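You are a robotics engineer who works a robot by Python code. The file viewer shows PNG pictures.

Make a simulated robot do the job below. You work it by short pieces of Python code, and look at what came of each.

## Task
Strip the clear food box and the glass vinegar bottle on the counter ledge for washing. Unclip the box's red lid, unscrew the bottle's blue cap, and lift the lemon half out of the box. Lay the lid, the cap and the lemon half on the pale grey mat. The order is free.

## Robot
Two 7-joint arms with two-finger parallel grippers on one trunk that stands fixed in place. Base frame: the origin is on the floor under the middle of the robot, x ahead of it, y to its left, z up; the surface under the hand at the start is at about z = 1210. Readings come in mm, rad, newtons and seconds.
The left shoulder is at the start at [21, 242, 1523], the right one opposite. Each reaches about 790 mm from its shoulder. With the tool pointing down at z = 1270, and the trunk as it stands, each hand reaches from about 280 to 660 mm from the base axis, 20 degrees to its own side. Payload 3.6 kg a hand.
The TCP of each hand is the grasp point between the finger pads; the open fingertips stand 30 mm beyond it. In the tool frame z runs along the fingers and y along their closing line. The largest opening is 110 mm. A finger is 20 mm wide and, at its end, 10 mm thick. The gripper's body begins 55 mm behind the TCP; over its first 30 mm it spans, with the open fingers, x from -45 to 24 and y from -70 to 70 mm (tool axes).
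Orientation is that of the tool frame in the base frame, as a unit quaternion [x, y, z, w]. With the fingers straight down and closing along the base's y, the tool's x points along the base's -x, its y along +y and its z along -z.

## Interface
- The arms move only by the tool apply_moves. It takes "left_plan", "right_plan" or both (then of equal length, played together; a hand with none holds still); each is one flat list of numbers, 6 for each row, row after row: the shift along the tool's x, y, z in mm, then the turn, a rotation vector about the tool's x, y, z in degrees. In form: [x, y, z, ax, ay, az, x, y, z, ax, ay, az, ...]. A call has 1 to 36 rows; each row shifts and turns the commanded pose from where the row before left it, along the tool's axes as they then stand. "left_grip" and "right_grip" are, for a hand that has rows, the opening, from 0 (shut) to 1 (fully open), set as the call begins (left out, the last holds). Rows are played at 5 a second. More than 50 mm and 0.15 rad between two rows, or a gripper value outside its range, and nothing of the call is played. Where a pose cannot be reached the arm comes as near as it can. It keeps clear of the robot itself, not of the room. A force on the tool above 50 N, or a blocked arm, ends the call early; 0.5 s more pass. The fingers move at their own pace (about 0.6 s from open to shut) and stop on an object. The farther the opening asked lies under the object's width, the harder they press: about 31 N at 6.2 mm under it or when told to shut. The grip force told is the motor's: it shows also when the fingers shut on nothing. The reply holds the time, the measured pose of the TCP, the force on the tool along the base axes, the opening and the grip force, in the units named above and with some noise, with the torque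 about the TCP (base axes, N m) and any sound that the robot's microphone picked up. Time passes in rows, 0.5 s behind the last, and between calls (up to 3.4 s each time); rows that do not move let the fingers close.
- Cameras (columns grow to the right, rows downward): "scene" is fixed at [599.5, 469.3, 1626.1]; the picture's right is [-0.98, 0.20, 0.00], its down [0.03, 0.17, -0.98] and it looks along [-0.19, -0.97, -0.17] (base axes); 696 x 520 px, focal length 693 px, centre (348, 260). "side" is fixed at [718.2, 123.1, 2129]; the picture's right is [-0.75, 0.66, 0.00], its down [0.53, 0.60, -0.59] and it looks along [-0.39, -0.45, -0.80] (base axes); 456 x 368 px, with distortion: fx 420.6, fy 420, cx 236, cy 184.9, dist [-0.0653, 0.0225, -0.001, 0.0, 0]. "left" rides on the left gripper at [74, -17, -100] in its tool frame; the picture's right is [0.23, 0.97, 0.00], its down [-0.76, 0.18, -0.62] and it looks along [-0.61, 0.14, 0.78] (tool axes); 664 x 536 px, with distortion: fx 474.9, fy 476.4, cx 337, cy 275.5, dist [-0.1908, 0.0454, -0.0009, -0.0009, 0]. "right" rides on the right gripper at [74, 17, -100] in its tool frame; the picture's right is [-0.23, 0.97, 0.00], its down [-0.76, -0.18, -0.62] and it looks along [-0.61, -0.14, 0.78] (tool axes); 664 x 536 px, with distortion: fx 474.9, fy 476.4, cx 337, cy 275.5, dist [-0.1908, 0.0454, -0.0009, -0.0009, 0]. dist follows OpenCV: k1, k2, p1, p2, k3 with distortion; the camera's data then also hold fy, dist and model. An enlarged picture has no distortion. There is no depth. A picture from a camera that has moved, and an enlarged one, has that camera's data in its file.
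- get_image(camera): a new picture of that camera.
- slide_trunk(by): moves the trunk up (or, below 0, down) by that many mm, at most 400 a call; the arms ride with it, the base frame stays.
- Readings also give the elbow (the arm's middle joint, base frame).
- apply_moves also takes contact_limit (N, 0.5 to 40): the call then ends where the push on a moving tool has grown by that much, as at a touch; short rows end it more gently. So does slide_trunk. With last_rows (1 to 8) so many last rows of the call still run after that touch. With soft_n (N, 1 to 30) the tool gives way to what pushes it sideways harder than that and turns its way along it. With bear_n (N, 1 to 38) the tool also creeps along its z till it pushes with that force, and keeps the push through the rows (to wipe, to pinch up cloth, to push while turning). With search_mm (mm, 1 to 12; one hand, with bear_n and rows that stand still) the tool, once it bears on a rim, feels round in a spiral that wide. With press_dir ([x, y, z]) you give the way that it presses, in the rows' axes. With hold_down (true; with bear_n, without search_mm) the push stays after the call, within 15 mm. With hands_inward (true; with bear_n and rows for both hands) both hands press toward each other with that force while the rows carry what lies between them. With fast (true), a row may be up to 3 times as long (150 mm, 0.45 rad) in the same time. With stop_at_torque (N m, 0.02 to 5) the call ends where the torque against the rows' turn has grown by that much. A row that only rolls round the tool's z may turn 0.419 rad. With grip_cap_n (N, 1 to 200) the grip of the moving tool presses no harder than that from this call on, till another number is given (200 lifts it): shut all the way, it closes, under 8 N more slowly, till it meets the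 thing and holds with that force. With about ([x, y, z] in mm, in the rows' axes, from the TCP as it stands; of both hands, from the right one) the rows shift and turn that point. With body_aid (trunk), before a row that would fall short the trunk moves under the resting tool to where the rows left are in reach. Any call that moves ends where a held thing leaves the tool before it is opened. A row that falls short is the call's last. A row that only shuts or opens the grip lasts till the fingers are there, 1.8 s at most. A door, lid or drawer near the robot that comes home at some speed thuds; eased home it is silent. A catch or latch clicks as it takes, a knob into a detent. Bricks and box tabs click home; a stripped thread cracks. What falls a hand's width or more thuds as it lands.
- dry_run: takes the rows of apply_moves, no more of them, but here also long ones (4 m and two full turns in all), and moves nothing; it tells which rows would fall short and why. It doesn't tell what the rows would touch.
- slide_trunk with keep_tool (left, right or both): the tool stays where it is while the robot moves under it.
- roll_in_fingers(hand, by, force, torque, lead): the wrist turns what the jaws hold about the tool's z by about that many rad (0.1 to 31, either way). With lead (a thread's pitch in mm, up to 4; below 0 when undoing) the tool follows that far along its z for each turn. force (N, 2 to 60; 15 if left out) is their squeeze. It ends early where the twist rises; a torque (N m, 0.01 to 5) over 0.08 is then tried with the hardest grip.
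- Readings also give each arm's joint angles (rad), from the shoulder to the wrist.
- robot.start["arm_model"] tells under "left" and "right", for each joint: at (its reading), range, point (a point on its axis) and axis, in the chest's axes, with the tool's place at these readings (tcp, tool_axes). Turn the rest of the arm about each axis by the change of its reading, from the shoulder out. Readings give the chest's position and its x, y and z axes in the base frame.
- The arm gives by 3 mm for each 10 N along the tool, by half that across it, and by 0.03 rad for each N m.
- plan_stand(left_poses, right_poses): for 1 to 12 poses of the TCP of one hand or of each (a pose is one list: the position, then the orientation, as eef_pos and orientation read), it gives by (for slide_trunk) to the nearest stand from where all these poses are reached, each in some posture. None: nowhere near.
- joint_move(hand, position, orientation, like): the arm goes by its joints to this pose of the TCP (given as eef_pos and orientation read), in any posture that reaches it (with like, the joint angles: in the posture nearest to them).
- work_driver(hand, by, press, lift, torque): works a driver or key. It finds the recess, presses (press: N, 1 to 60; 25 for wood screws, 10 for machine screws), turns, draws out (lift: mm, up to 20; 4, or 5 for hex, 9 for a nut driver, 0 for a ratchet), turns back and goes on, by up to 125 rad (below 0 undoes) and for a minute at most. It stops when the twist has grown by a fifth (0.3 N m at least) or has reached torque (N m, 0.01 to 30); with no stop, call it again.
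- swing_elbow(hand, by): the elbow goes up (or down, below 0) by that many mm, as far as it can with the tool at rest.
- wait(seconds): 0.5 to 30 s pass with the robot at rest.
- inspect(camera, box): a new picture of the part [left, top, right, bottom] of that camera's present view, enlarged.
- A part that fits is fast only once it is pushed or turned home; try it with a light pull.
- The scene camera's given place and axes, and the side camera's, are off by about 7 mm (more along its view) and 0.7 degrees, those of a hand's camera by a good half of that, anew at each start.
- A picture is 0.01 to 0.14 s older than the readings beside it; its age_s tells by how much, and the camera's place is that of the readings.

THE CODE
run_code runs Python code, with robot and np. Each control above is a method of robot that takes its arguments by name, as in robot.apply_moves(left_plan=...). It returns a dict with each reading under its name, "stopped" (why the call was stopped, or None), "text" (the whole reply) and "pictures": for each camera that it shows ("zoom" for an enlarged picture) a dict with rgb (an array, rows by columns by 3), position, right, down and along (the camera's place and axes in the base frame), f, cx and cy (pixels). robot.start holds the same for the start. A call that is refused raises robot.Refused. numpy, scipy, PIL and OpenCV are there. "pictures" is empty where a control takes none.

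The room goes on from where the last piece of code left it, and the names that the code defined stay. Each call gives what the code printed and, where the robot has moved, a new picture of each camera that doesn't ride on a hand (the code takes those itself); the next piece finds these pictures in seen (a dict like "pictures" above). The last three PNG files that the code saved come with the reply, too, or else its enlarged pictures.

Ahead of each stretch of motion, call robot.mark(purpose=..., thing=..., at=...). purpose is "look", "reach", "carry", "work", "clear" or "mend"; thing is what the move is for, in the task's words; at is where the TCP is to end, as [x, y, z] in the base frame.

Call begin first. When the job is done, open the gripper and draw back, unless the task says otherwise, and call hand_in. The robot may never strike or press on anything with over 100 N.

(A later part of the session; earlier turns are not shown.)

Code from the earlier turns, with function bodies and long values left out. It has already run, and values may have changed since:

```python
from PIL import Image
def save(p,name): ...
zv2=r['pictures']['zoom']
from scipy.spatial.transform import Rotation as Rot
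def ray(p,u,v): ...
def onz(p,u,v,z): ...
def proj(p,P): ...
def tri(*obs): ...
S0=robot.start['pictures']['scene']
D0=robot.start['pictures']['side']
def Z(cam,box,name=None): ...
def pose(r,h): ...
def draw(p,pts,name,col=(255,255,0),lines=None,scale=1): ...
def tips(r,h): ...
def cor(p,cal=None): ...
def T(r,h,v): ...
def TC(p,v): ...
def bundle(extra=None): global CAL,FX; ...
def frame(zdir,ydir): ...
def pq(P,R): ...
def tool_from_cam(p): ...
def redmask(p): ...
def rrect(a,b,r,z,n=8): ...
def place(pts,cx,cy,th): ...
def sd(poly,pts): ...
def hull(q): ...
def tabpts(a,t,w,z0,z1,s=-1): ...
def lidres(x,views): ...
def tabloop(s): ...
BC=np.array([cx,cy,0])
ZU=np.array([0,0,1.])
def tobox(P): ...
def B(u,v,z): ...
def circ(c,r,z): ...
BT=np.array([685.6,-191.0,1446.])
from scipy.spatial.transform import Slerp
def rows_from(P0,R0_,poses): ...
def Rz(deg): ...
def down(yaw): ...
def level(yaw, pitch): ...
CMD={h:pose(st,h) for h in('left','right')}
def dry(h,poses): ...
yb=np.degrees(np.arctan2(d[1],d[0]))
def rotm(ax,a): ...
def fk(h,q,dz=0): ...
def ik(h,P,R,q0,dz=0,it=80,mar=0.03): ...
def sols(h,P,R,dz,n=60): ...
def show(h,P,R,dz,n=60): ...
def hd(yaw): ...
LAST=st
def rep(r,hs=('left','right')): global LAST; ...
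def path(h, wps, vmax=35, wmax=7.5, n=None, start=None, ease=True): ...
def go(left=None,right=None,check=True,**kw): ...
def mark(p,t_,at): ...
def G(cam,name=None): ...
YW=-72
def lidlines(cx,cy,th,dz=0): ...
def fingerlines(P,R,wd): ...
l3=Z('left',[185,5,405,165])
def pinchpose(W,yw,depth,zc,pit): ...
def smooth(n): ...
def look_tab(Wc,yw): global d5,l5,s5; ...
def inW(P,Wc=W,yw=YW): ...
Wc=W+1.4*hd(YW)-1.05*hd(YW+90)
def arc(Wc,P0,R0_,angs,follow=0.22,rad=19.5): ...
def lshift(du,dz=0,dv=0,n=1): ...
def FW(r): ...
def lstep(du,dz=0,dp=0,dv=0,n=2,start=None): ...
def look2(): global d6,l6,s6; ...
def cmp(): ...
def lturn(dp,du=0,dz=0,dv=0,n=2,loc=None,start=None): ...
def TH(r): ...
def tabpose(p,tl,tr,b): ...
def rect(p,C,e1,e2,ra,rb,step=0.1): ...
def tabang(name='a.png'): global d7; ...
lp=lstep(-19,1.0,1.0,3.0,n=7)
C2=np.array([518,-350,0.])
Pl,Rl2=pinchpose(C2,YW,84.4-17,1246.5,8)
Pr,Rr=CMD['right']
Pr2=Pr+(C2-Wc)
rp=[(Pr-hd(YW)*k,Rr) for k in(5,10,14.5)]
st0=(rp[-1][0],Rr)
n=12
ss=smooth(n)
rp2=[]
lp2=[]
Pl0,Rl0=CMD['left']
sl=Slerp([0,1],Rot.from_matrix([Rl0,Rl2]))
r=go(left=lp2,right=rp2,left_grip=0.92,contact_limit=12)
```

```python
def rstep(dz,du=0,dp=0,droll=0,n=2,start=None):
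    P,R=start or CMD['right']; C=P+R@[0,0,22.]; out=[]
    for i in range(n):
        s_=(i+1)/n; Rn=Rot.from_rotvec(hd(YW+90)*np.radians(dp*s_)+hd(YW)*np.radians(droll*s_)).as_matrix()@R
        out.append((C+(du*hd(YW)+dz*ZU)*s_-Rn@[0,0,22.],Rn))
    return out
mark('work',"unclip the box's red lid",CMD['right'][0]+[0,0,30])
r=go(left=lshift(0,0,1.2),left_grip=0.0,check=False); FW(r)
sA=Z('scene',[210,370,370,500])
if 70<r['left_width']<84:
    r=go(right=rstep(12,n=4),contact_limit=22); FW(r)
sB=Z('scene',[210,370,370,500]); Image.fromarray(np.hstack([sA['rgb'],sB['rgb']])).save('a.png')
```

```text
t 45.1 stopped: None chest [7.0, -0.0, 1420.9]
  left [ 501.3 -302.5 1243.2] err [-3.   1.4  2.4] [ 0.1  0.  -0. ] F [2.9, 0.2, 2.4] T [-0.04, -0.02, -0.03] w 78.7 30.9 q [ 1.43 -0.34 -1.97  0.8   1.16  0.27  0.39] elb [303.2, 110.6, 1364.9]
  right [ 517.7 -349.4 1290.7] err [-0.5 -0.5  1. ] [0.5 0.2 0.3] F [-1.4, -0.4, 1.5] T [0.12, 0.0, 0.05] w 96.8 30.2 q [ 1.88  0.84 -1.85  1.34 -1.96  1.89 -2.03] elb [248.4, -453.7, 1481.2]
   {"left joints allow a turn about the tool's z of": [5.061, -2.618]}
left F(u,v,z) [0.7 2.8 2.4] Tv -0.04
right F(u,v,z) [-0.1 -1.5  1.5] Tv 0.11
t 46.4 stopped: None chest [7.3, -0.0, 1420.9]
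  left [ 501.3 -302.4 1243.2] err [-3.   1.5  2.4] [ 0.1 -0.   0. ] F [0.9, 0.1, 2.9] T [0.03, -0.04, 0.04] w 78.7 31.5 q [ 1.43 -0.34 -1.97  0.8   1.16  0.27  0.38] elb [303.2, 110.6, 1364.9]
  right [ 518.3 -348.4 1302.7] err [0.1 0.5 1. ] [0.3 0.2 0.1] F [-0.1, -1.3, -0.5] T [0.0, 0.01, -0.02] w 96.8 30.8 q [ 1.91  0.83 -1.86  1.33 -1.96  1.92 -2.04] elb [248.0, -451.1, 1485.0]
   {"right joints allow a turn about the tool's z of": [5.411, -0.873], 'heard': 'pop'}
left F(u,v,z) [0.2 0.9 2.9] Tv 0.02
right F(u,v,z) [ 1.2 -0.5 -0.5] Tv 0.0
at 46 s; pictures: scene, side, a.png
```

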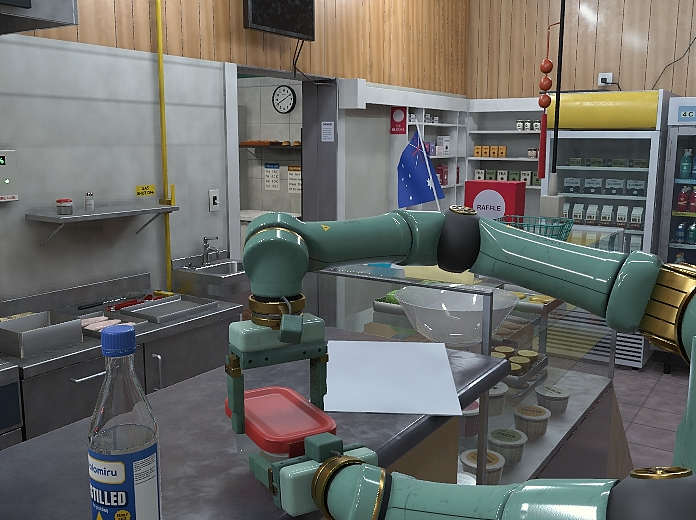

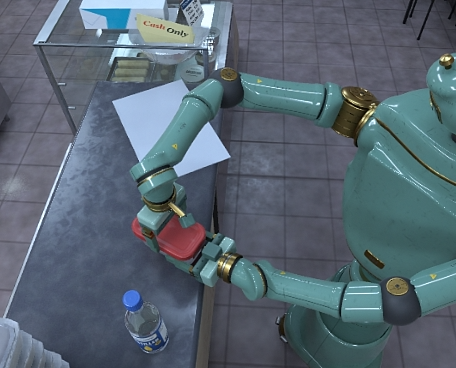

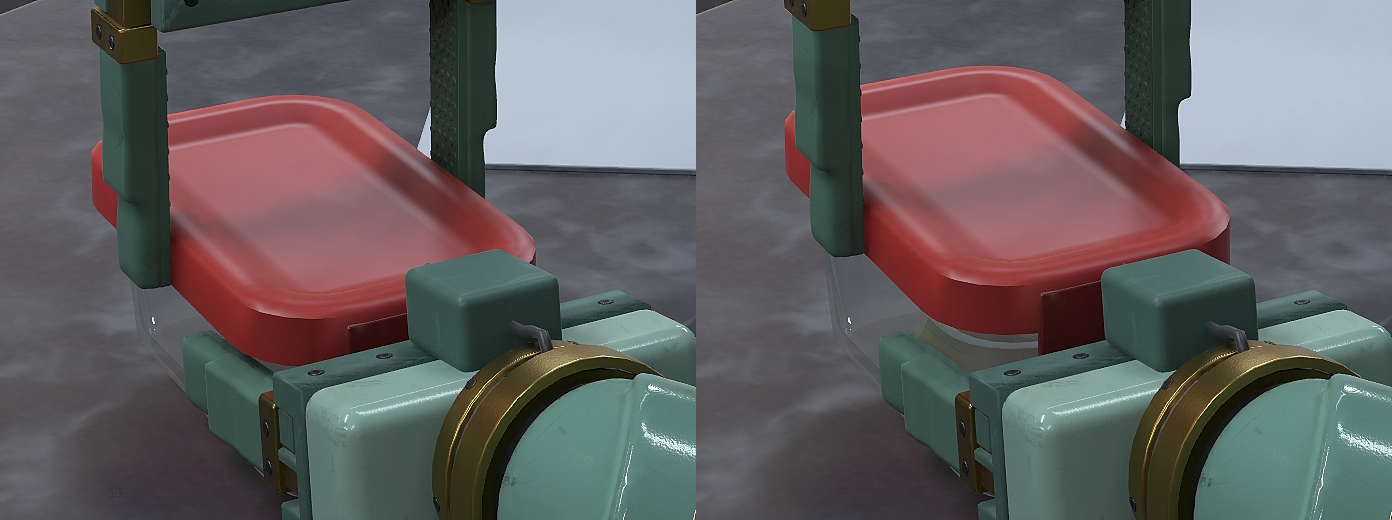

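```python
MA,MB,MC,MD=[FX[k] for k in('mA','mB','mC','mD')]; MCn=(MA+MB+MC+MD)/4; ma=(MD-MA)/np.linalg.norm(MD-MA); mb=(MB-MA)/np.linalg.norm(MB-MA)
def M(a_,b_,z): p=MCn+a_*ma+b_*mb; p[2]=z; return p
PL=M(0,50,1260); Pr,Rr=CMD['right']
RL=Rz(-33)@Rr
GB=np.array([685.6,-191,1322.]); Rb=level(yb,7)
Pl0,Rl0=CMD['left']
n=20
rp=path('right',[(Pr+[0,0,35],Rr),(Pr+[-25,-55,55],Rz(-5)@Rr),(PL+[22,35,45],Rz(-30)@Rr),(PL,RL)],n=n)
lp=[CMD['left']]*2+path('left',[(Pl0-45*hd(YW)+[0,0,6],level(YW,11)),(Pl0-95*hd(YW)+[10,0,35],level(-66,14)),(GB-Rb[:,2]*105,Rb)],n=n-2)
print(dry('left',lp+[(GB-Rb[:,2]*k,Rb) for k in(60,30,20,17,14,11,8)]))
print([p.round().tolist() for p,_ in rp])
tx=robot.dry_run(left_plan=rows_from(*CMD['left'],lp),right_plan=rows_from(*CMD['right'],rp))['text']; print(tx)
```

```text
every row is in reach
[[518.0, -349.0, 1314.0], [518.0, -349.0, 1334.0], [513.0, -362.0, 1348.0], [499.0, -392.0, 1356.0], [486.0, -418.0, 1357.0], [472.0, -442.0, 1356.0], [457.0, -467.0, 1354.0], [441.0, -491.0, 1352.0], [424.0, -516.0, 1350.0], [408.0, -541.0, 1346.0], [391.0, -565.0, 1342.0], [374.0, -589.0, 1337.0], [357.0, -612.0, 1332.0], [341.0, -634.0, 1326.0], [327.0, -655.0, 1320.0], [313.0, -675.0, 1312.0], [301.0, -694.0, 1304.0], [290.0, -711.0, 1287.0], [283.0, -722.0, 1268.0], [279.0, -728.0, 1260.0]]
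every row is in reach
at 46 s; pictures: scene, side
```

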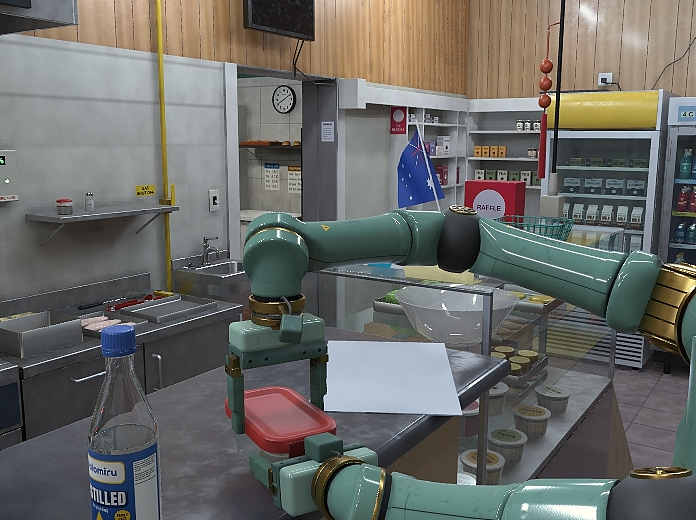

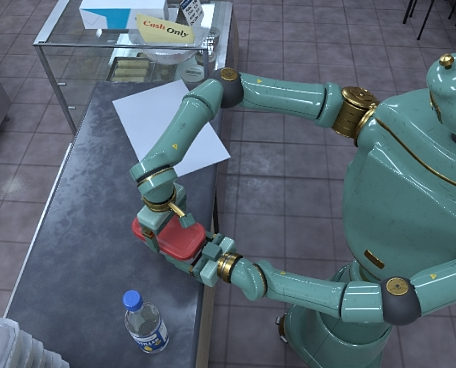

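```python
mark('carry',"the box's red lid, onto the pale grey mat",PL-[0,0,8])
r=go(left=lp,right=rp,left_grip=1.0)
assert not r['stopped']
r=go(right=rstep(-9,n=4),contact_limit=3)
u,v=proj(cor(S0),PL-[0,0,30])[0]; Z('scene',[u-85,v-65,u+85,v+62],'a.png')
L7=G('left'); draw(cor(L7),None,'b.png',lines=[circ(BT,33.3,z) for z in(1213,1280,1338)]+[circ(BT,15.8,1444)],scale=1)
u,v=proj(cor(D0),C2+[0,0,1240])[0]; d8=Z('side',[u-55,v-45,u+55,v+45])
def boxlines(C,yw): return [place(rrect(71,35.5,20,1211),C[0],C[1],np.radians(yw)),place(rrect(81,45,26,1272),C[0],C[1],np.radians(yw)),circ(C,29,1214)]
draw(cor(d8),None,'c.png',lines=boxlines(C2,YW),scale=2)
```

```text
t 50.8 stopped: None chest [7.9, -1.3, 1422.9]
  left [ 595.1 -134.4 1335.6] err [-3.2 -0.3  0.8] [0.1 0.2 0.1] F [0.2, 0.8, -0.2] T [0.0, -0.01, -0.01] w 109.4 0.1 q [ 0.9  -0.13 -0.81  1.4   0.21 -0.86  0.77] elb [277.8, 178.6, 1243.4]
  right [ 279.8 -728.  1258.9] err [ 0.4 -0.3 -1.1] [-0.2  0.3  0.4] F [0.5, -0.7, -0.3] T [0.04, 0.01, 0.02] w 96.8 30.5 q [ 2.26  1.59 -2.12  1.04 -2.35  2.07 -2.56] elb [52.8, -557.9, 1420.8]
   {"left joints allow a turn about the tool's z of": [5.934, -0.698], "right joints allow a turn about the tool's z of": [5.585, -0.349]}
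t 52.2 stopped: stopped in row 4 (right hand): the force on the tool changed by as much as was asked; the commanded pose now lies on the row's line, as far along as the tool got chest [7.9, -0.9, 1422.9]
  left [ 594.9 -134.  1335.5] err [-3.4  0.1  0.7] [0.1 0.2 0.1] F [-0.8, 0.0, 0.3] T [0.0, 0.02, 0.02] w 109.4 0.1 q [ 0.9  -0.13 -0.81  1.4   0.21 -0.86  0.77] elb [279.8, 179.4, 1244.8]
  right [ 281.3 -726.7 1253.5] err [1.9 1.  2.5] [-0.1  0.2  0.4] F [-0.1, 0.8, 1.0] T [0.08, -0.05, 0.0] w 96.8 30.6 q [ 2.25  1.6  -2.12  1.05 -2.33  2.05 -2.54] elb [48.4, -551.8, 1417.7]
   {"right joints allow a turn about the tool's z of": [5.411, -0.349], 'stopped in row 4 (right hand)': "the force on the tool changed by as much as was asked; the commanded pose now lies on the row's line, as far along as the tool got"}
at 52 s; pictures: scene, side, a.png, b.png, c.png
```

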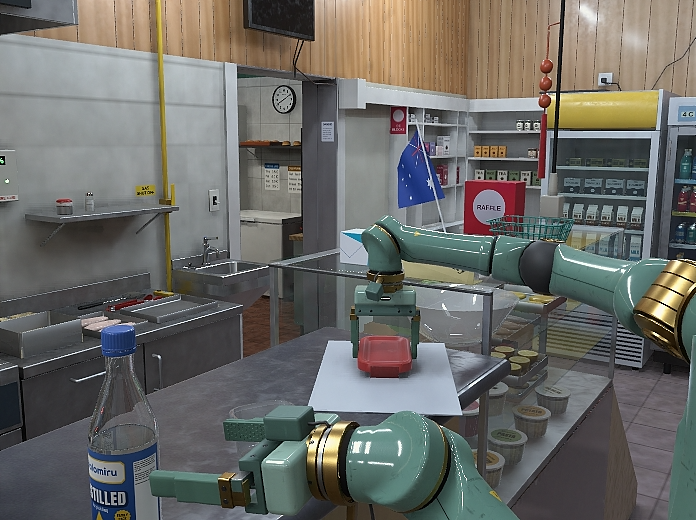

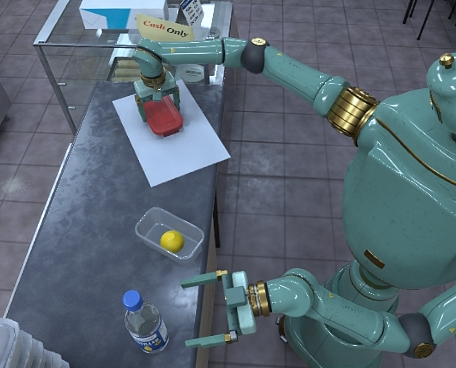

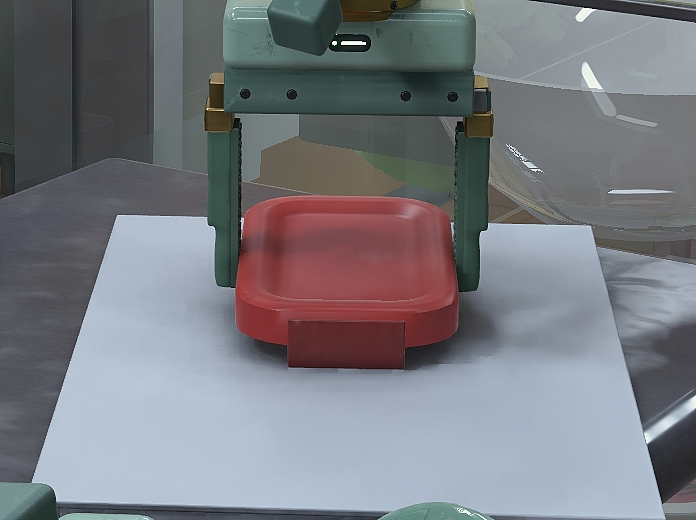

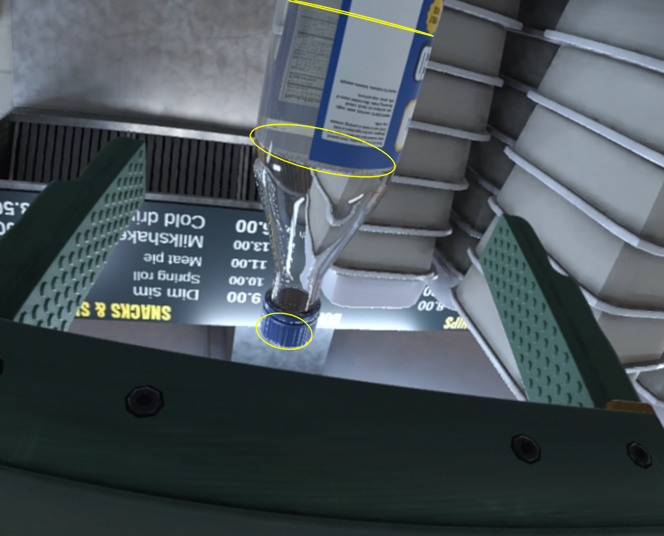

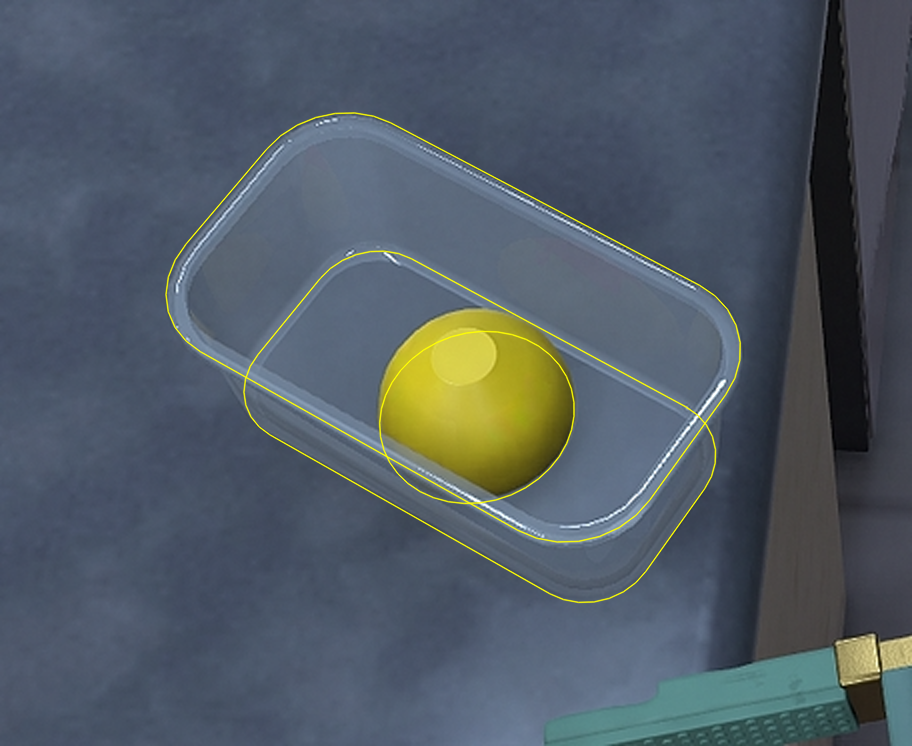

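```python
CMD['left']=(CMD['left'][0]+[-3.0,0.3,1.0],CMD['left'][1])
CMD['right']=(np.array([PL[0]+.7,PL[1]+.3,1253.]),CMD['right'][1])
Pr,Rr=CMD['right']; C3=C2-0.7*hd(YW+90)
mark('clear',"the box's red lid",Pr+[0,0,45])
rp=[(Pr,Rr)]+path('right',[(Pr+[0,0,40],Rr),(Pr+[30,50,72],down(441)),(C3+[-18,-30,1335],down(464)),(C3+[0,0,1315],down(468)),(C3+[0,0,1286],down(468))],n=19)
print([p.round().tolist() for p,_ in rp])
mark('reach',"the clear food box, to put it back in its place",C3+[0,0,1286])
r=go(right=rp,right_grip=1.0)
assert not r['stopped'] and np.linalg.norm(r['right_force'])<4
r=go(right=[CMD['right']],right_grip=0.0,grip_cap_n=14,check=False)
u,v=proj(cor(D0),C2+[0,0,1240])[0]; d8=Z('side',[u-55,v-45,u+55,v+45]); draw(cor(d8),None,'c.png',lines=boxlines(C3,YW),scale=2)
R8=G('right','b.png')
```

```text
[[280.0, -727.0, 1253.0], [280.0, -727.0, 1266.0], [280.0, -727.0, 1288.0], [287.0, -716.0, 1309.0], [304.0, -687.0, 1323.0], [320.0, -662.0, 1326.0], [335.0, -637.0, 1328.0], [352.0, -611.0, 1330.0], [369.0, -585.0, 1331.0], [386.0, -558.0, 1332.0], [403.0, -531.0, 1333.0], [420.0, -505.0, 1334.0], [438.0, -478.0, 1334.0], [455.0, -452.0, 1335.0], [471.0, -426.0, 1335.0], [487.0, -401.0, 1335.0], [502.0, -376.0, 1335.0], [517.0, -351.0, 1318.0], [517.0, -350.0, 1298.0], [517.0, -350.0, 1286.0]]
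t 56.7 stopped: None chest [7.0, 0.2, 1422.5]
  left [ 595.9 -133.5 1336.1] err [0.6 0.3 0.3] [0.  0.2 0.2] F [0.6, -0.3, 0.6] T [0.01, -0.01, 0.02] w 109.4 0.0 q [ 0.9  -0.13 -0.81  1.4   0.21 -0.86  0.77] elb [279.8, 179.4, 1244.8]
  right [ 521.3 -352.5 1291.6] err [ 4.  -2.3  5.6] [ 0.4 -0.3 -0.2] F [0.4, 0.2, 0.7] T [0.02, -0.02, 0.01] w 110.2 0.0 q [ 1.85  0.84 -1.8   1.32 -2.01  1.91 -2.04] elb [249.0, -454.1, 1476.1]
   {"right joints allow a turn about the tool's z of": [5.411, -0.873]}
t 58.1 stopped: None chest [6.8, -0.0, 1422.5]
  left [ 595.7 -133.8 1336.1] err [0.4 0.  0.3] [0.1 0.2 0.2] F [0.5, -0.2, 0.6] T [-0.02, -0.02, 0.0] w 109.4 0.0 q [ 0.9  -0.13 -0.81  1.4   0.21 -0.86  0.77] elb [279.8, 179.4, 1244.8]
  right [ 521.  -352.6 1292.1] err [ 3.7 -2.4  6.1] [ 0.4 -0.3 -0.2] F [1.0, -0.3, 1.6] T [-0.03, -0.02, 0.02] w 90.0 12.8 q [ 1.85  0.84 -1.8   1.32 -2.01  1.92 -2.04] elb [249.0, -454.1, 1476.1]
   {"right joints allow a turn about the tool's z of": [5.411, -0.873]}
at 58 s; pictures: scene, side, c.png, b.png
```

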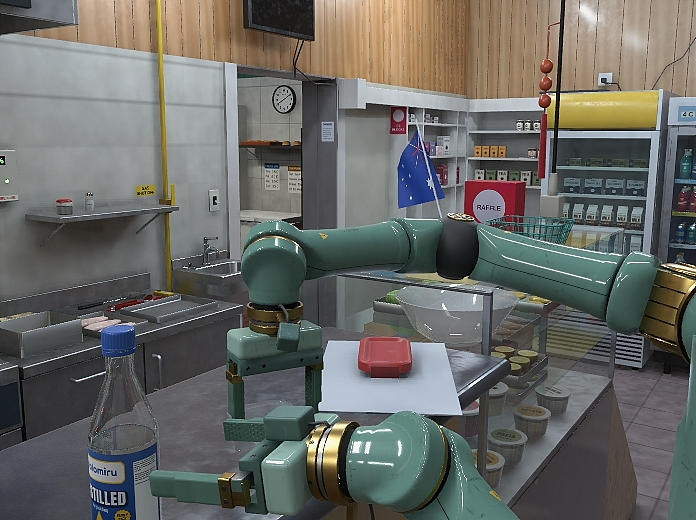

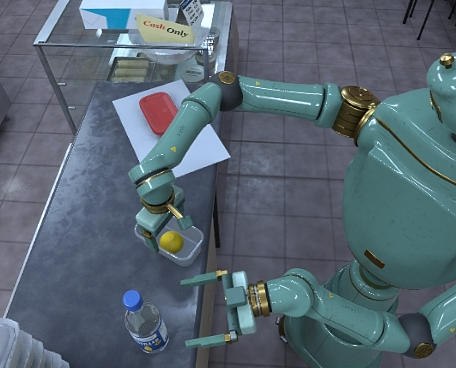

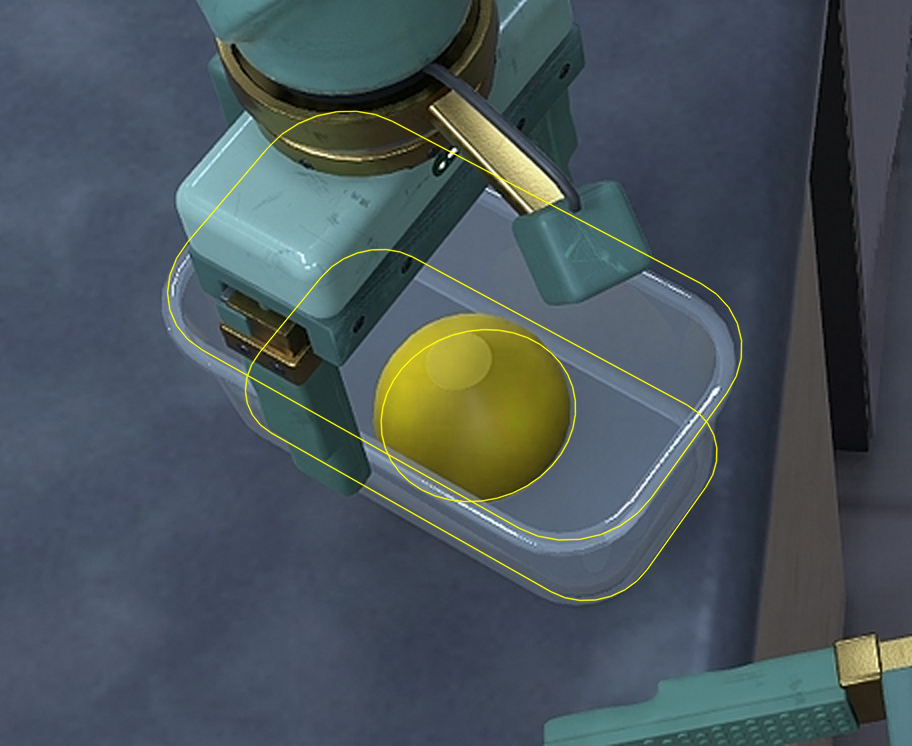

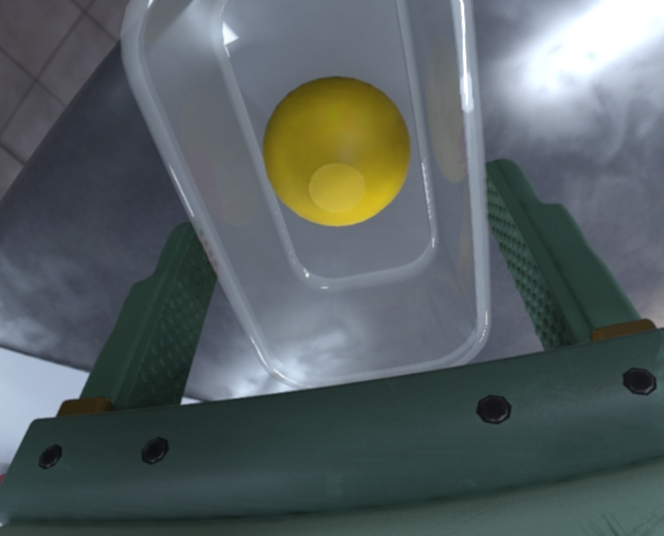

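```python
def sync(h,r=None): CMD[h]=pose(r or LAST,h)
sync('right'); CMD['right']=(np.array([521.1,-352.5,1291.7]),CMD['right'][1])
Pr,Rr=CMD['right']; C4=C3+2.6*hd(YW+90); offc=Pr-C4
rp=[(Pr+[0,0,5],Rr)]
for s_ in smooth(22): rp.append((C4+(BC-C4)*s_+Rz(-153*s_)@offc+[0,0,8 if s_<.97 else 5],Rz(-153*s_)@Rr))
Pe,Re=rp[-1]; rp+=[(Pe-[0,0,3],Re),(Pe-[0,0,5.5],Re)]
mark('carry',"the clear food box, back to its place",rp[-1][0])
r=go(right=rp)
u,v=proj(cor(D0),BC+[0,0,1240])[0]; d8=Z('side',[u-55,v-45,u+55,v+45]); draw(cor(d8),None,'c.png',lines=boxlines(BC,-45),scale=2)
R8=G('right'); draw(cor(R8),None,'b.png',lines=boxlines(BC,-45),scale=1)
s8=Z('scene',[190,340,360,470]); draw(cor(s8),None,'a.png',lines=boxlines(BC,-45),scale=1)
```

```text
t 63.5 stopped: None chest [6.5, -0.1, 1422.5]
  left [ 595.4 -133.9 1336.3] err [ 0.1 -0.1  0.5] [0.1 0.1 0.1] F [0.7, 0.7, 0.2] T [0.02, -0.02, 0.02] w 109.4 0.1 q [ 0.9  -0.13 -0.81  1.4   0.21 -0.86  0.77] elb [279.8, 179.4, 1244.8]
  right [ 510.2 -442.3 1291.4] err [-2.2  2.3  0.2] [-0.1 -0.2 -0.1] F [1.4, -1.1, 2.7] T [0.19, 0.06, -0.03] w 89.9 12.4 q [ 1.72  0.97 -1.58  1.21 -2.26  2.08  0.33] elb [224.5, -483.9, 1446.4]
   {"right joints allow a turn about the tool's z of": [2.967, -3.316]}
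at 64 s; pictures: scene, side, c.png, b.png, a.png
```

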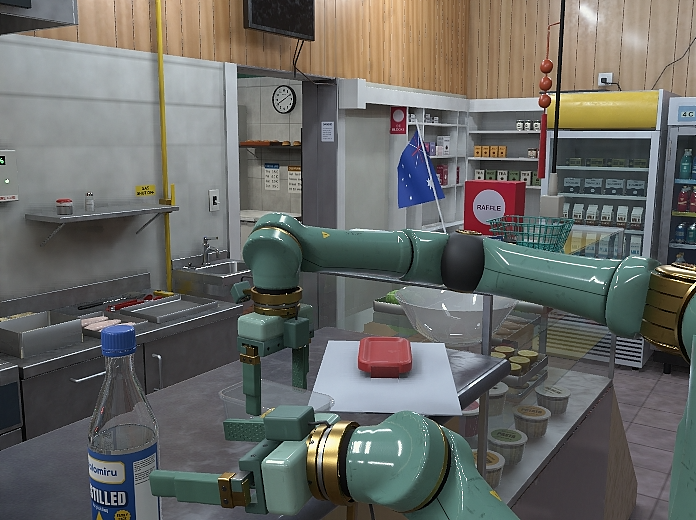

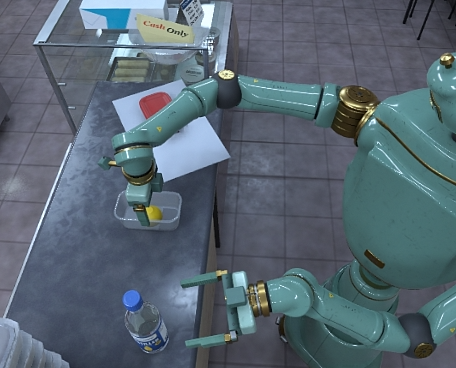

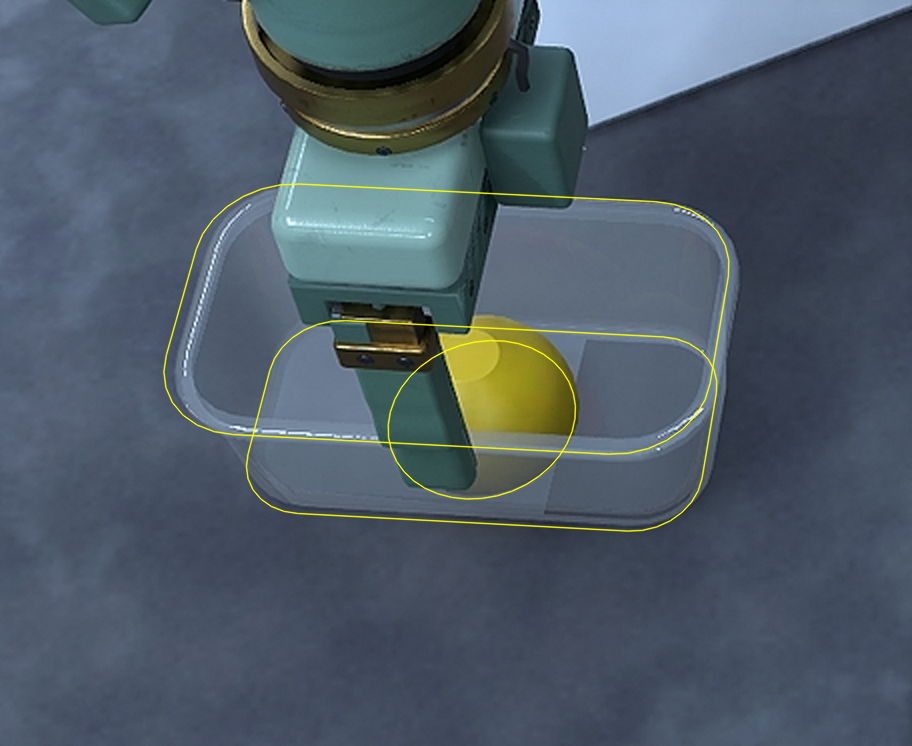

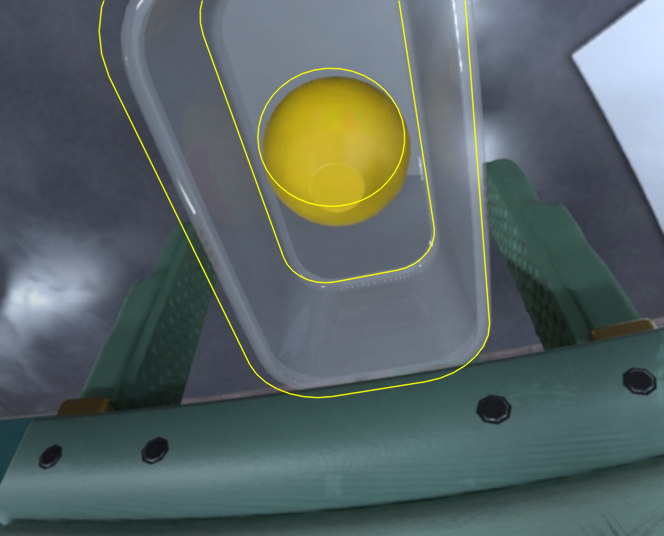

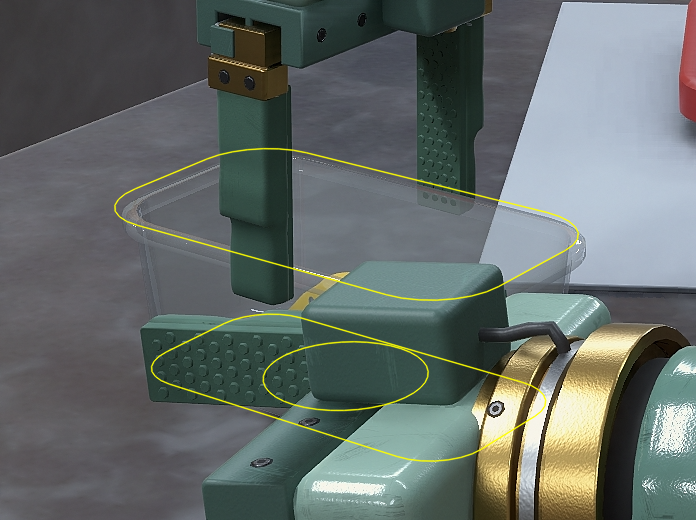

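```python
q=cor(l3)
for u,v in((285,675),(745,780),(490,413),(637,445),(749,660),(318,555)):
    o,dd=ray(q,664-u/2,536-v/2); nn=(BC-o)*[1,1,0]; nn/=np.linalg.norm(nn); X=o+dd*((BC-o)@nn)/(dd@nn); print(tobox(X).round(1),np.linalg.norm(tobox(X)[:2]).round(1))
sync('right'); Pr,Rr=CMD['right']
LM=B(-2.3,0,0)
mark('reach',"the lemon half",LM+[0,0,1248])
rp=[(Pr,Rr),(Pr+[0,0,8],Rr),(Pr+[0,0,18],Rr)]+path('right',[(LM+[0,0,1314],down(225))],start=(Pr+[0,0,22],Rr),wmax=8)
r=go(right=rp,right_grip=0.93)
R9=G('right'); draw(cor(R9),None,'b.png',lines=boxlines(LM,-45)+[circ(LM,9,1249)],scale=1); print(tool_from_cam(R9)[0])
u,v=proj(cor(D0),BC+[0,0,1240])[0]; d8=Z('side',[u-55,v-45,u+55,v+45]); draw(cor(d8),None,'c.png',lines=boxlines(LM,-45)+[circ(LM,9,1249)]+fingerlines(*CMD['right'],102),scale=2)
```

```text
[  12.6   25.5 1212.4] 28.4
[ -12.8  -26.  1213.2] 29.0
[   4.2    8.6 1247.6] 9.6
[  -4.1   -8.4 1247.7] 9.4
[ -12.1  -24.4 1226.4] 27.3
[  12.1   24.6 1226.6] 27.4
t 67.9 stopped: None chest [6.8, -0.0, 1422.4]
  left [ 595.7 -133.8 1336.1] err [0.4 0.  0.3] [ 0.1  0.3 -0. ] F [0.0, -1.0, 0.6] T [-0.02, 0.06, -0.01] w 109.4 0.0 q [ 0.9  -0.13 -0.81  1.4   0.21 -0.86  0.77] elb [279.8, 179.4, 1244.8]
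  right [ 515.1 -447.3 1310.5] err [ 1.8 -2.1 -3.5] [0.2 0.4 0.2] F [0.6, 0.2, 0.2] T [-0.02, -0.03, -0.01] w 101.9 0.0 q [ 1.65  0.94 -1.39  1.15 -2.44  2.26  1.74] elb [234.1, -476.2, 1437.4]
   {"right joints allow a turn about the tool's z of": [1.396, -4.887]}
[ 513.566 -446.087 1311.149]
at 68 s; pictures: scene, side, b.png, c.png
```

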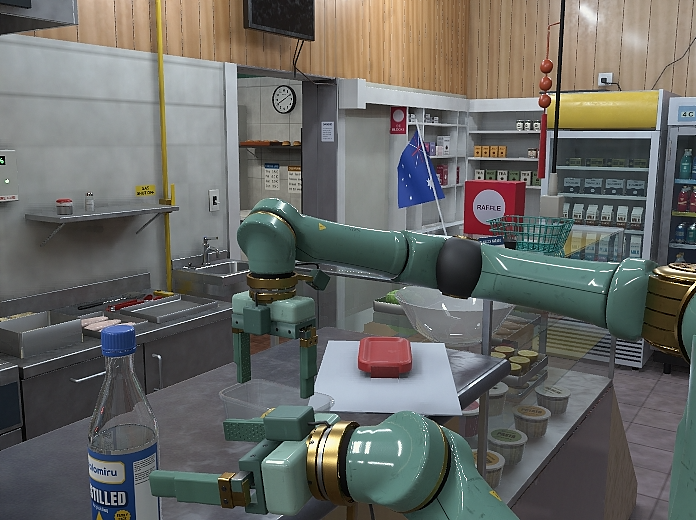

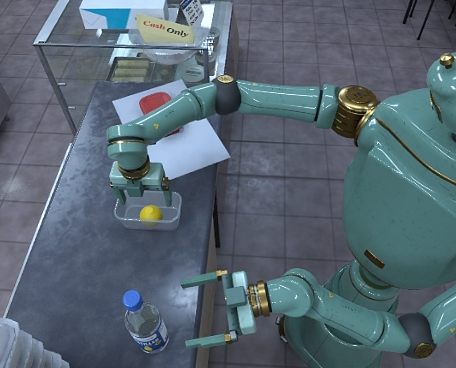

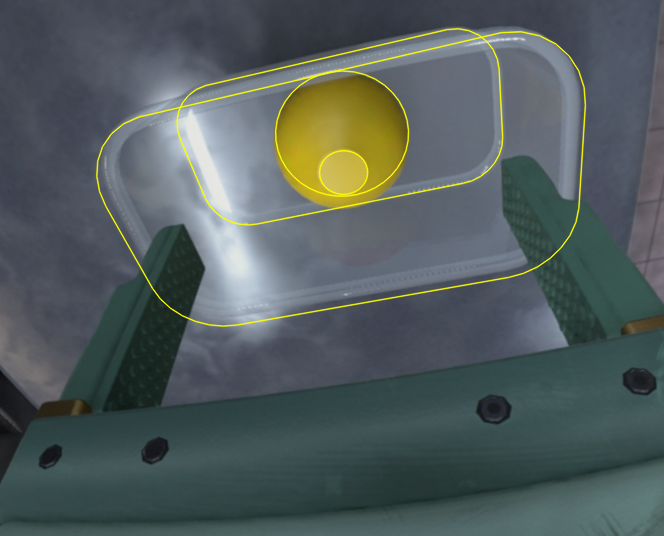

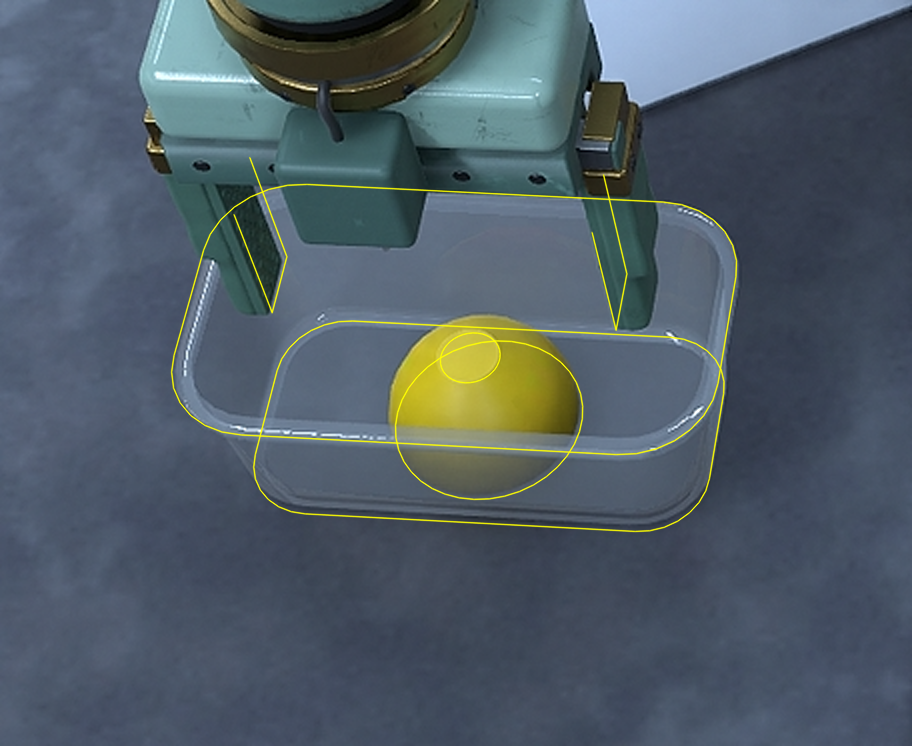

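```python
sync('right'); CMD['right']=(np.array([514.3,-446.7,1311.]),CMD['right'][1])
PG=B(-1.3,0,1246)
mark('reach',"the lemon half",PG)
r=go(right=path('right',[(PG,down(225))],vmax=16),right_grip=0.72)
assert not r['stopped'] and np.linalg.norm(r['right_force'])<4
r=go(right=[CMD['right']],right_grip=0.0,grip_cap_n=9,check=False)
R9=G('right','b.png')
```

```text
t 69.7 stopped: None chest [6.8, -0.1, 1422.5]
  left [ 595.7 -133.8 1336.1] err [0.4 0.  0.3] [ 0.1  0.3 -0. ] F [0.2, 0.1, 0.2] T [0.03, 0.03, 0.04] w 109.4 0.0 q [ 0.9  -0.13 -0.81  1.4   0.21 -0.86  0.77] elb [279.8, 179.4, 1244.8]
  right [ 513.3 -447.4 1246.3] err [-0.7 -1.5  0.3] [0.1 0.  0. ] F [-1.1, 0.3, -0.4] T [-0.02, -0.02, -0.01] w 79.0 0.1 q [ 1.47  0.96 -1.31  1.2  -2.4   2.09  1.87] elb [226.5, -481.9, 1406.4]
   {"right joints allow a turn about the tool's z of": [1.222, -5.061]}
t 71.7 stopped: None chest [6.5, -0.1, 1422.5]
  left [ 595.5 -133.9 1336.3] err [ 0.2 -0.1  0.5] [-0.  0. -0.] F [0.4, -0.2, -0.1] T [-0.03, -0.02, -0.01] w 109.4 0.2 q [ 0.9  -0.13 -0.81  1.4   0.21 -0.86  0.77] elb [279.8, 179.4, 1244.8]
  right [ 513.2 -447.5 1246.4] err [-0.8 -1.6  0.4] [-0.3 -0.1 -0.1] F [1.0, -0.4, 0.6] T [-0.01, -0.04, 0.0] w 55.9 5.9 q [ 1.47  0.96 -1.31  1.2  -2.41  2.09  1.88] elb [226.5, -481.9, 1406.4]
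   {"right joints allow a turn about the tool's z of": [1.222, -5.061]}
at 72 s; pictures: scene, side, b.png
```

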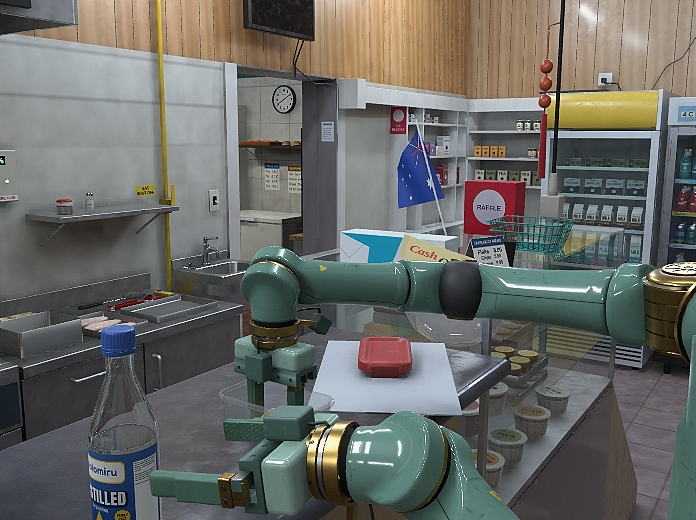

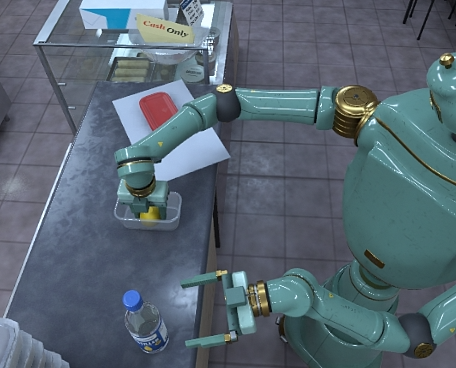

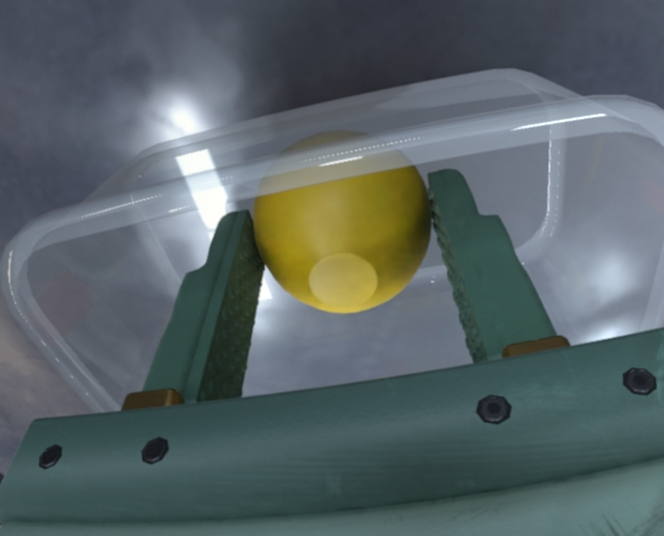

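```python
PM=M(52,-112,1245.3); print(PM)
mark('carry',"the lemon half, onto the pale grey mat",PM)
Rm=down(205)
rp=path('right',[(PG+[0,0,62],down(225)),(PG+[-18,-17,92],down(222)),(PM+[30,28,85],down(208)),(PM+[0,0,42],Rm)],vmax=22)
print([p.round().tolist() for p,_ in rp])
r=go(right=rp,right_grip=0.0,grip_cap_n=13)
R10=G('right','b.png')
u,v=proj(cor(S0),PM)[0]; Z('scene',[u-60,v-55,u+60,v+35],'a.png');
```

```text
[ 372.068 -584.951 1245.3  ]
[[514.0, -446.0, 1254.0], [514.0, -446.0, 1271.0], [514.0, -446.0, 1291.0], [514.0, -446.0, 1310.0], [506.0, -454.0, 1330.0], [493.0, -465.0, 1338.0], [480.0, -478.0, 1338.0], [466.0, -493.0, 1337.0], [450.0, -509.0, 1336.0], [434.0, -526.0, 1335.0], [418.0, -541.0, 1333.0], [405.0, -554.0, 1331.0], [393.0, -565.0, 1325.0], [383.0, -575.0, 1309.0], [375.0, -582.0, 1294.0], [372.0, -585.0, 1287.0]]
t 75.2 stopped: None chest [6.6, -0.3, 1422.5]
  left [ 595.6 -134.  1336.2] err [ 0.3 -0.2  0.4] [0.1 0.2 0.1] F [0.0, 0.3, 0.8] T [0.0, 0.02, -0.02] w 109.4 0.0 q [ 0.9  -0.13 -0.81  1.4   0.21 -0.86  0.77] elb [279.8, 179.4, 1244.8]
  right [ 370.  -582.7 1286.7] err [-2.1  2.3 -0.6] [-0.3 -0.2 -0. ] F [0.0, -0.8, -0.4] T [-0.01, -0.05, 0.01] w 54.8 11.4 q [ 1.58  1.47 -1.38  1.46 -2.35  2.17  1.93] elb [85.3, -549.7, 1428.1]
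   {"right joints allow a turn about the tool's z of": [1.047, -4.887]}
at 75 s; pictures: scene, side, b.png, a.png
```

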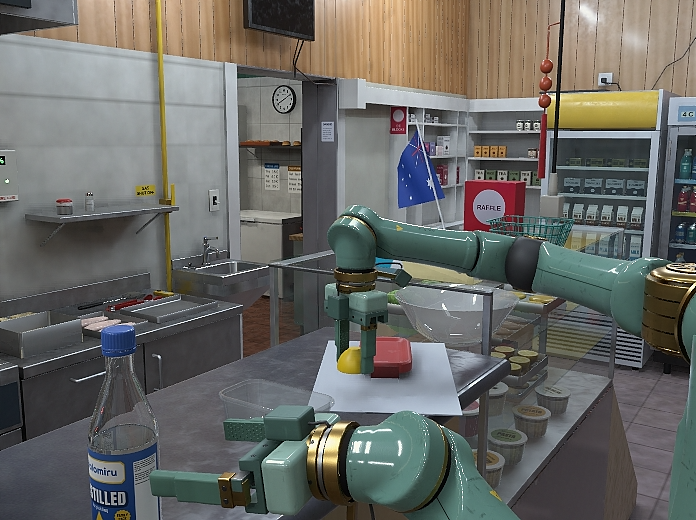

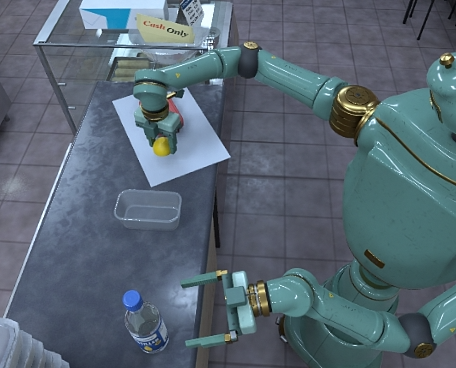

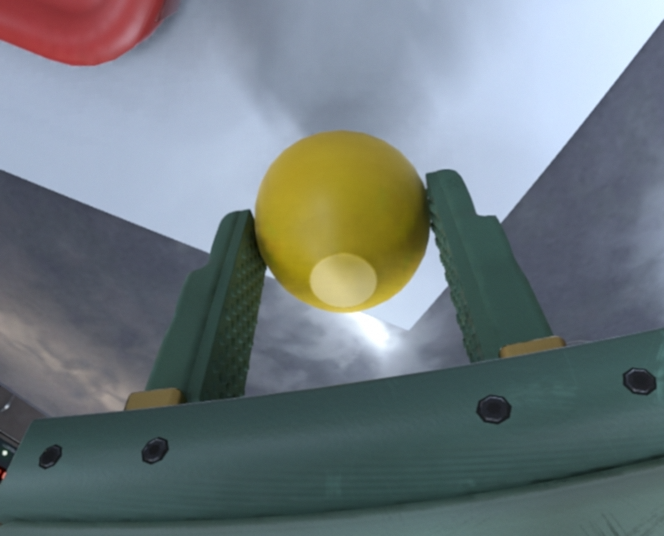

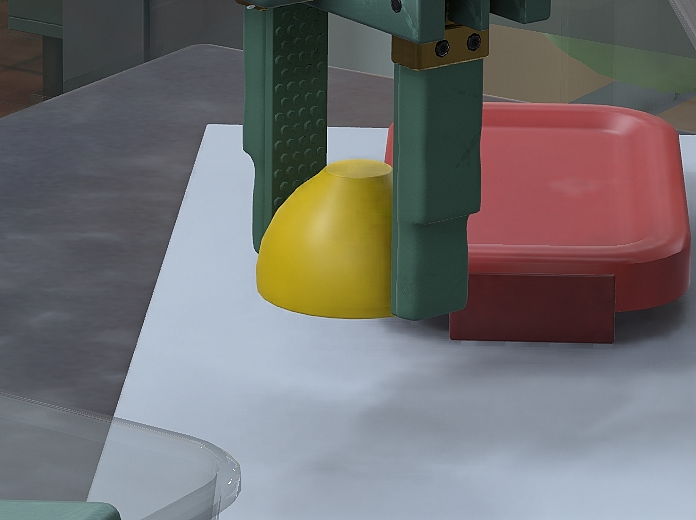

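```python
r=go(right=[(PM+[0,0,k],Rm) for k in(34,21,10,4,1.5,0)])
BT=np.array([686.0,-190.4,1446.]); GB=np.array([686.0,-190.4,1322.]); WB=np.array([538,-285,0.])
PLg=GB-Rb[:,2]*12
Rb2=Rz(-58-yb)@Rb; PLw=WB+[0,0,1322]-Rb2[:,2]*12
print(dry('left',[(PLg,Rb),(PLg+[0,0,12],Rb),((PLg+PLw)/2+[0,0,12],Rz(-12)@Rb),(PLw+[0,0,12],Rb2),(PLw,Rb2)]))
print(dry('right',[(PM+[0,0,80],Rm),(np.array([480,-380,1500.]),Rm),(WB+[0,0,1495],Rm),(WB+[0,0,1460],Rm)]+[(WB+[0,0,1460],down(205+k)) for k in(60,120,180,240,280)]+[(WB+[0,0,1500],down(485))]))
```

```text
t 76.7 stopped: None chest [6.7, -0.3, 1422.5]
  left [ 595.6 -134.  1336.1] err [ 0.3 -0.2  0.3] [0.1 0.2 0.1] F [0.2, 0.2, 0.6] T [0.04, -0.03, 0.03] w 109.4 0.1 q [ 0.9  -0.13 -0.81  1.4   0.21 -0.86  0.77] elb [279.8, 179.4, 1244.8]
  right [ 371.6 -584.7 1245.6] err [-0.5  0.3  0.3] [-0.3 -0.2 -0. ] F [0.0, -0.1, 0.3] T [0.01, 0.01, 0.03] w 54.8 11.4 q [ 1.47  1.48 -1.4   1.47 -2.24  1.98  2.03] elb [82.4, -550.8, 1419.0]
   {"right joints allow a turn about the tool's z of": [0.873, -5.061]}
every row is in reach
every row is in reach
at 77 s; pictures: scene, side
```

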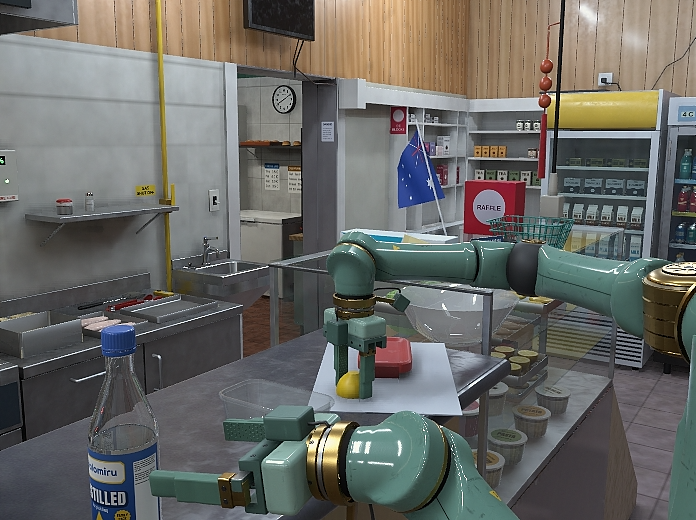

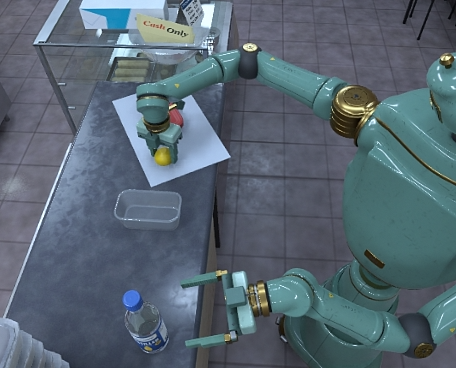

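```python
mark('reach',"the glass vinegar bottle",PLg)
rp=[CMD['right']]*2+path('right',[(PM+[0,0,50],Rm),(np.array([400,-535,1370.]),Rm)],n=8)
lp=path('left',[(PLg,Rb)],n=10)
r=go(left=lp,right=rp,right_grip=0.66,left_grip=0.9,grip_cap_n=200)
L11=G('left'); bl=[circ(BT,33.3,z) for z in(1213,1280,1322)]+[circ(BT,15.8,1444)]
draw(cor(L11),None,'b.png',lines=bl,scale=1)
u,v=proj(cor(D0),GB)[0]; d9=Z('side',[u-55,v-48,u+55,367]); draw(cor(d9),None,'c.png',lines=bl+fingerlines(*CMD['left'],99),scale=2)
```

```text
t 79.2 stopped: None chest [6.8, -0.2, 1422.6]
  left [ 675.7 -183.8 1322.5] err [-0.3  0.1 -1. ] [0.1 0.2 0.1] F [-1.0, 0.2, -0.5] T [0.02, 0.01, -0.01] w 98.8 0.0 q [ 1.21 -0.39 -0.81  0.57  0.07 -0.34  0.72] elb [297.4, 105.7, 1337.1]
  right [ 399.9 -533.8 1369.7] err [-0.1  1.2 -0.3] [-0.3 -0.2 -0. ] F [-0.7, 0.3, 0.5] T [-0.02, 0.03, 0.0] w 72.8 0.1 q [ 1.88  1.31 -1.49  1.42 -2.55  2.52  1.82] elb [128.0, -534.4, 1456.0]
   {"left joints allow a turn about the tool's z of": [5.585, -2.443], "right joints allow a turn about the tool's z of": [1.396, -5.061]}
at 79 s; pictures: scene, side, b.png, c.png
```

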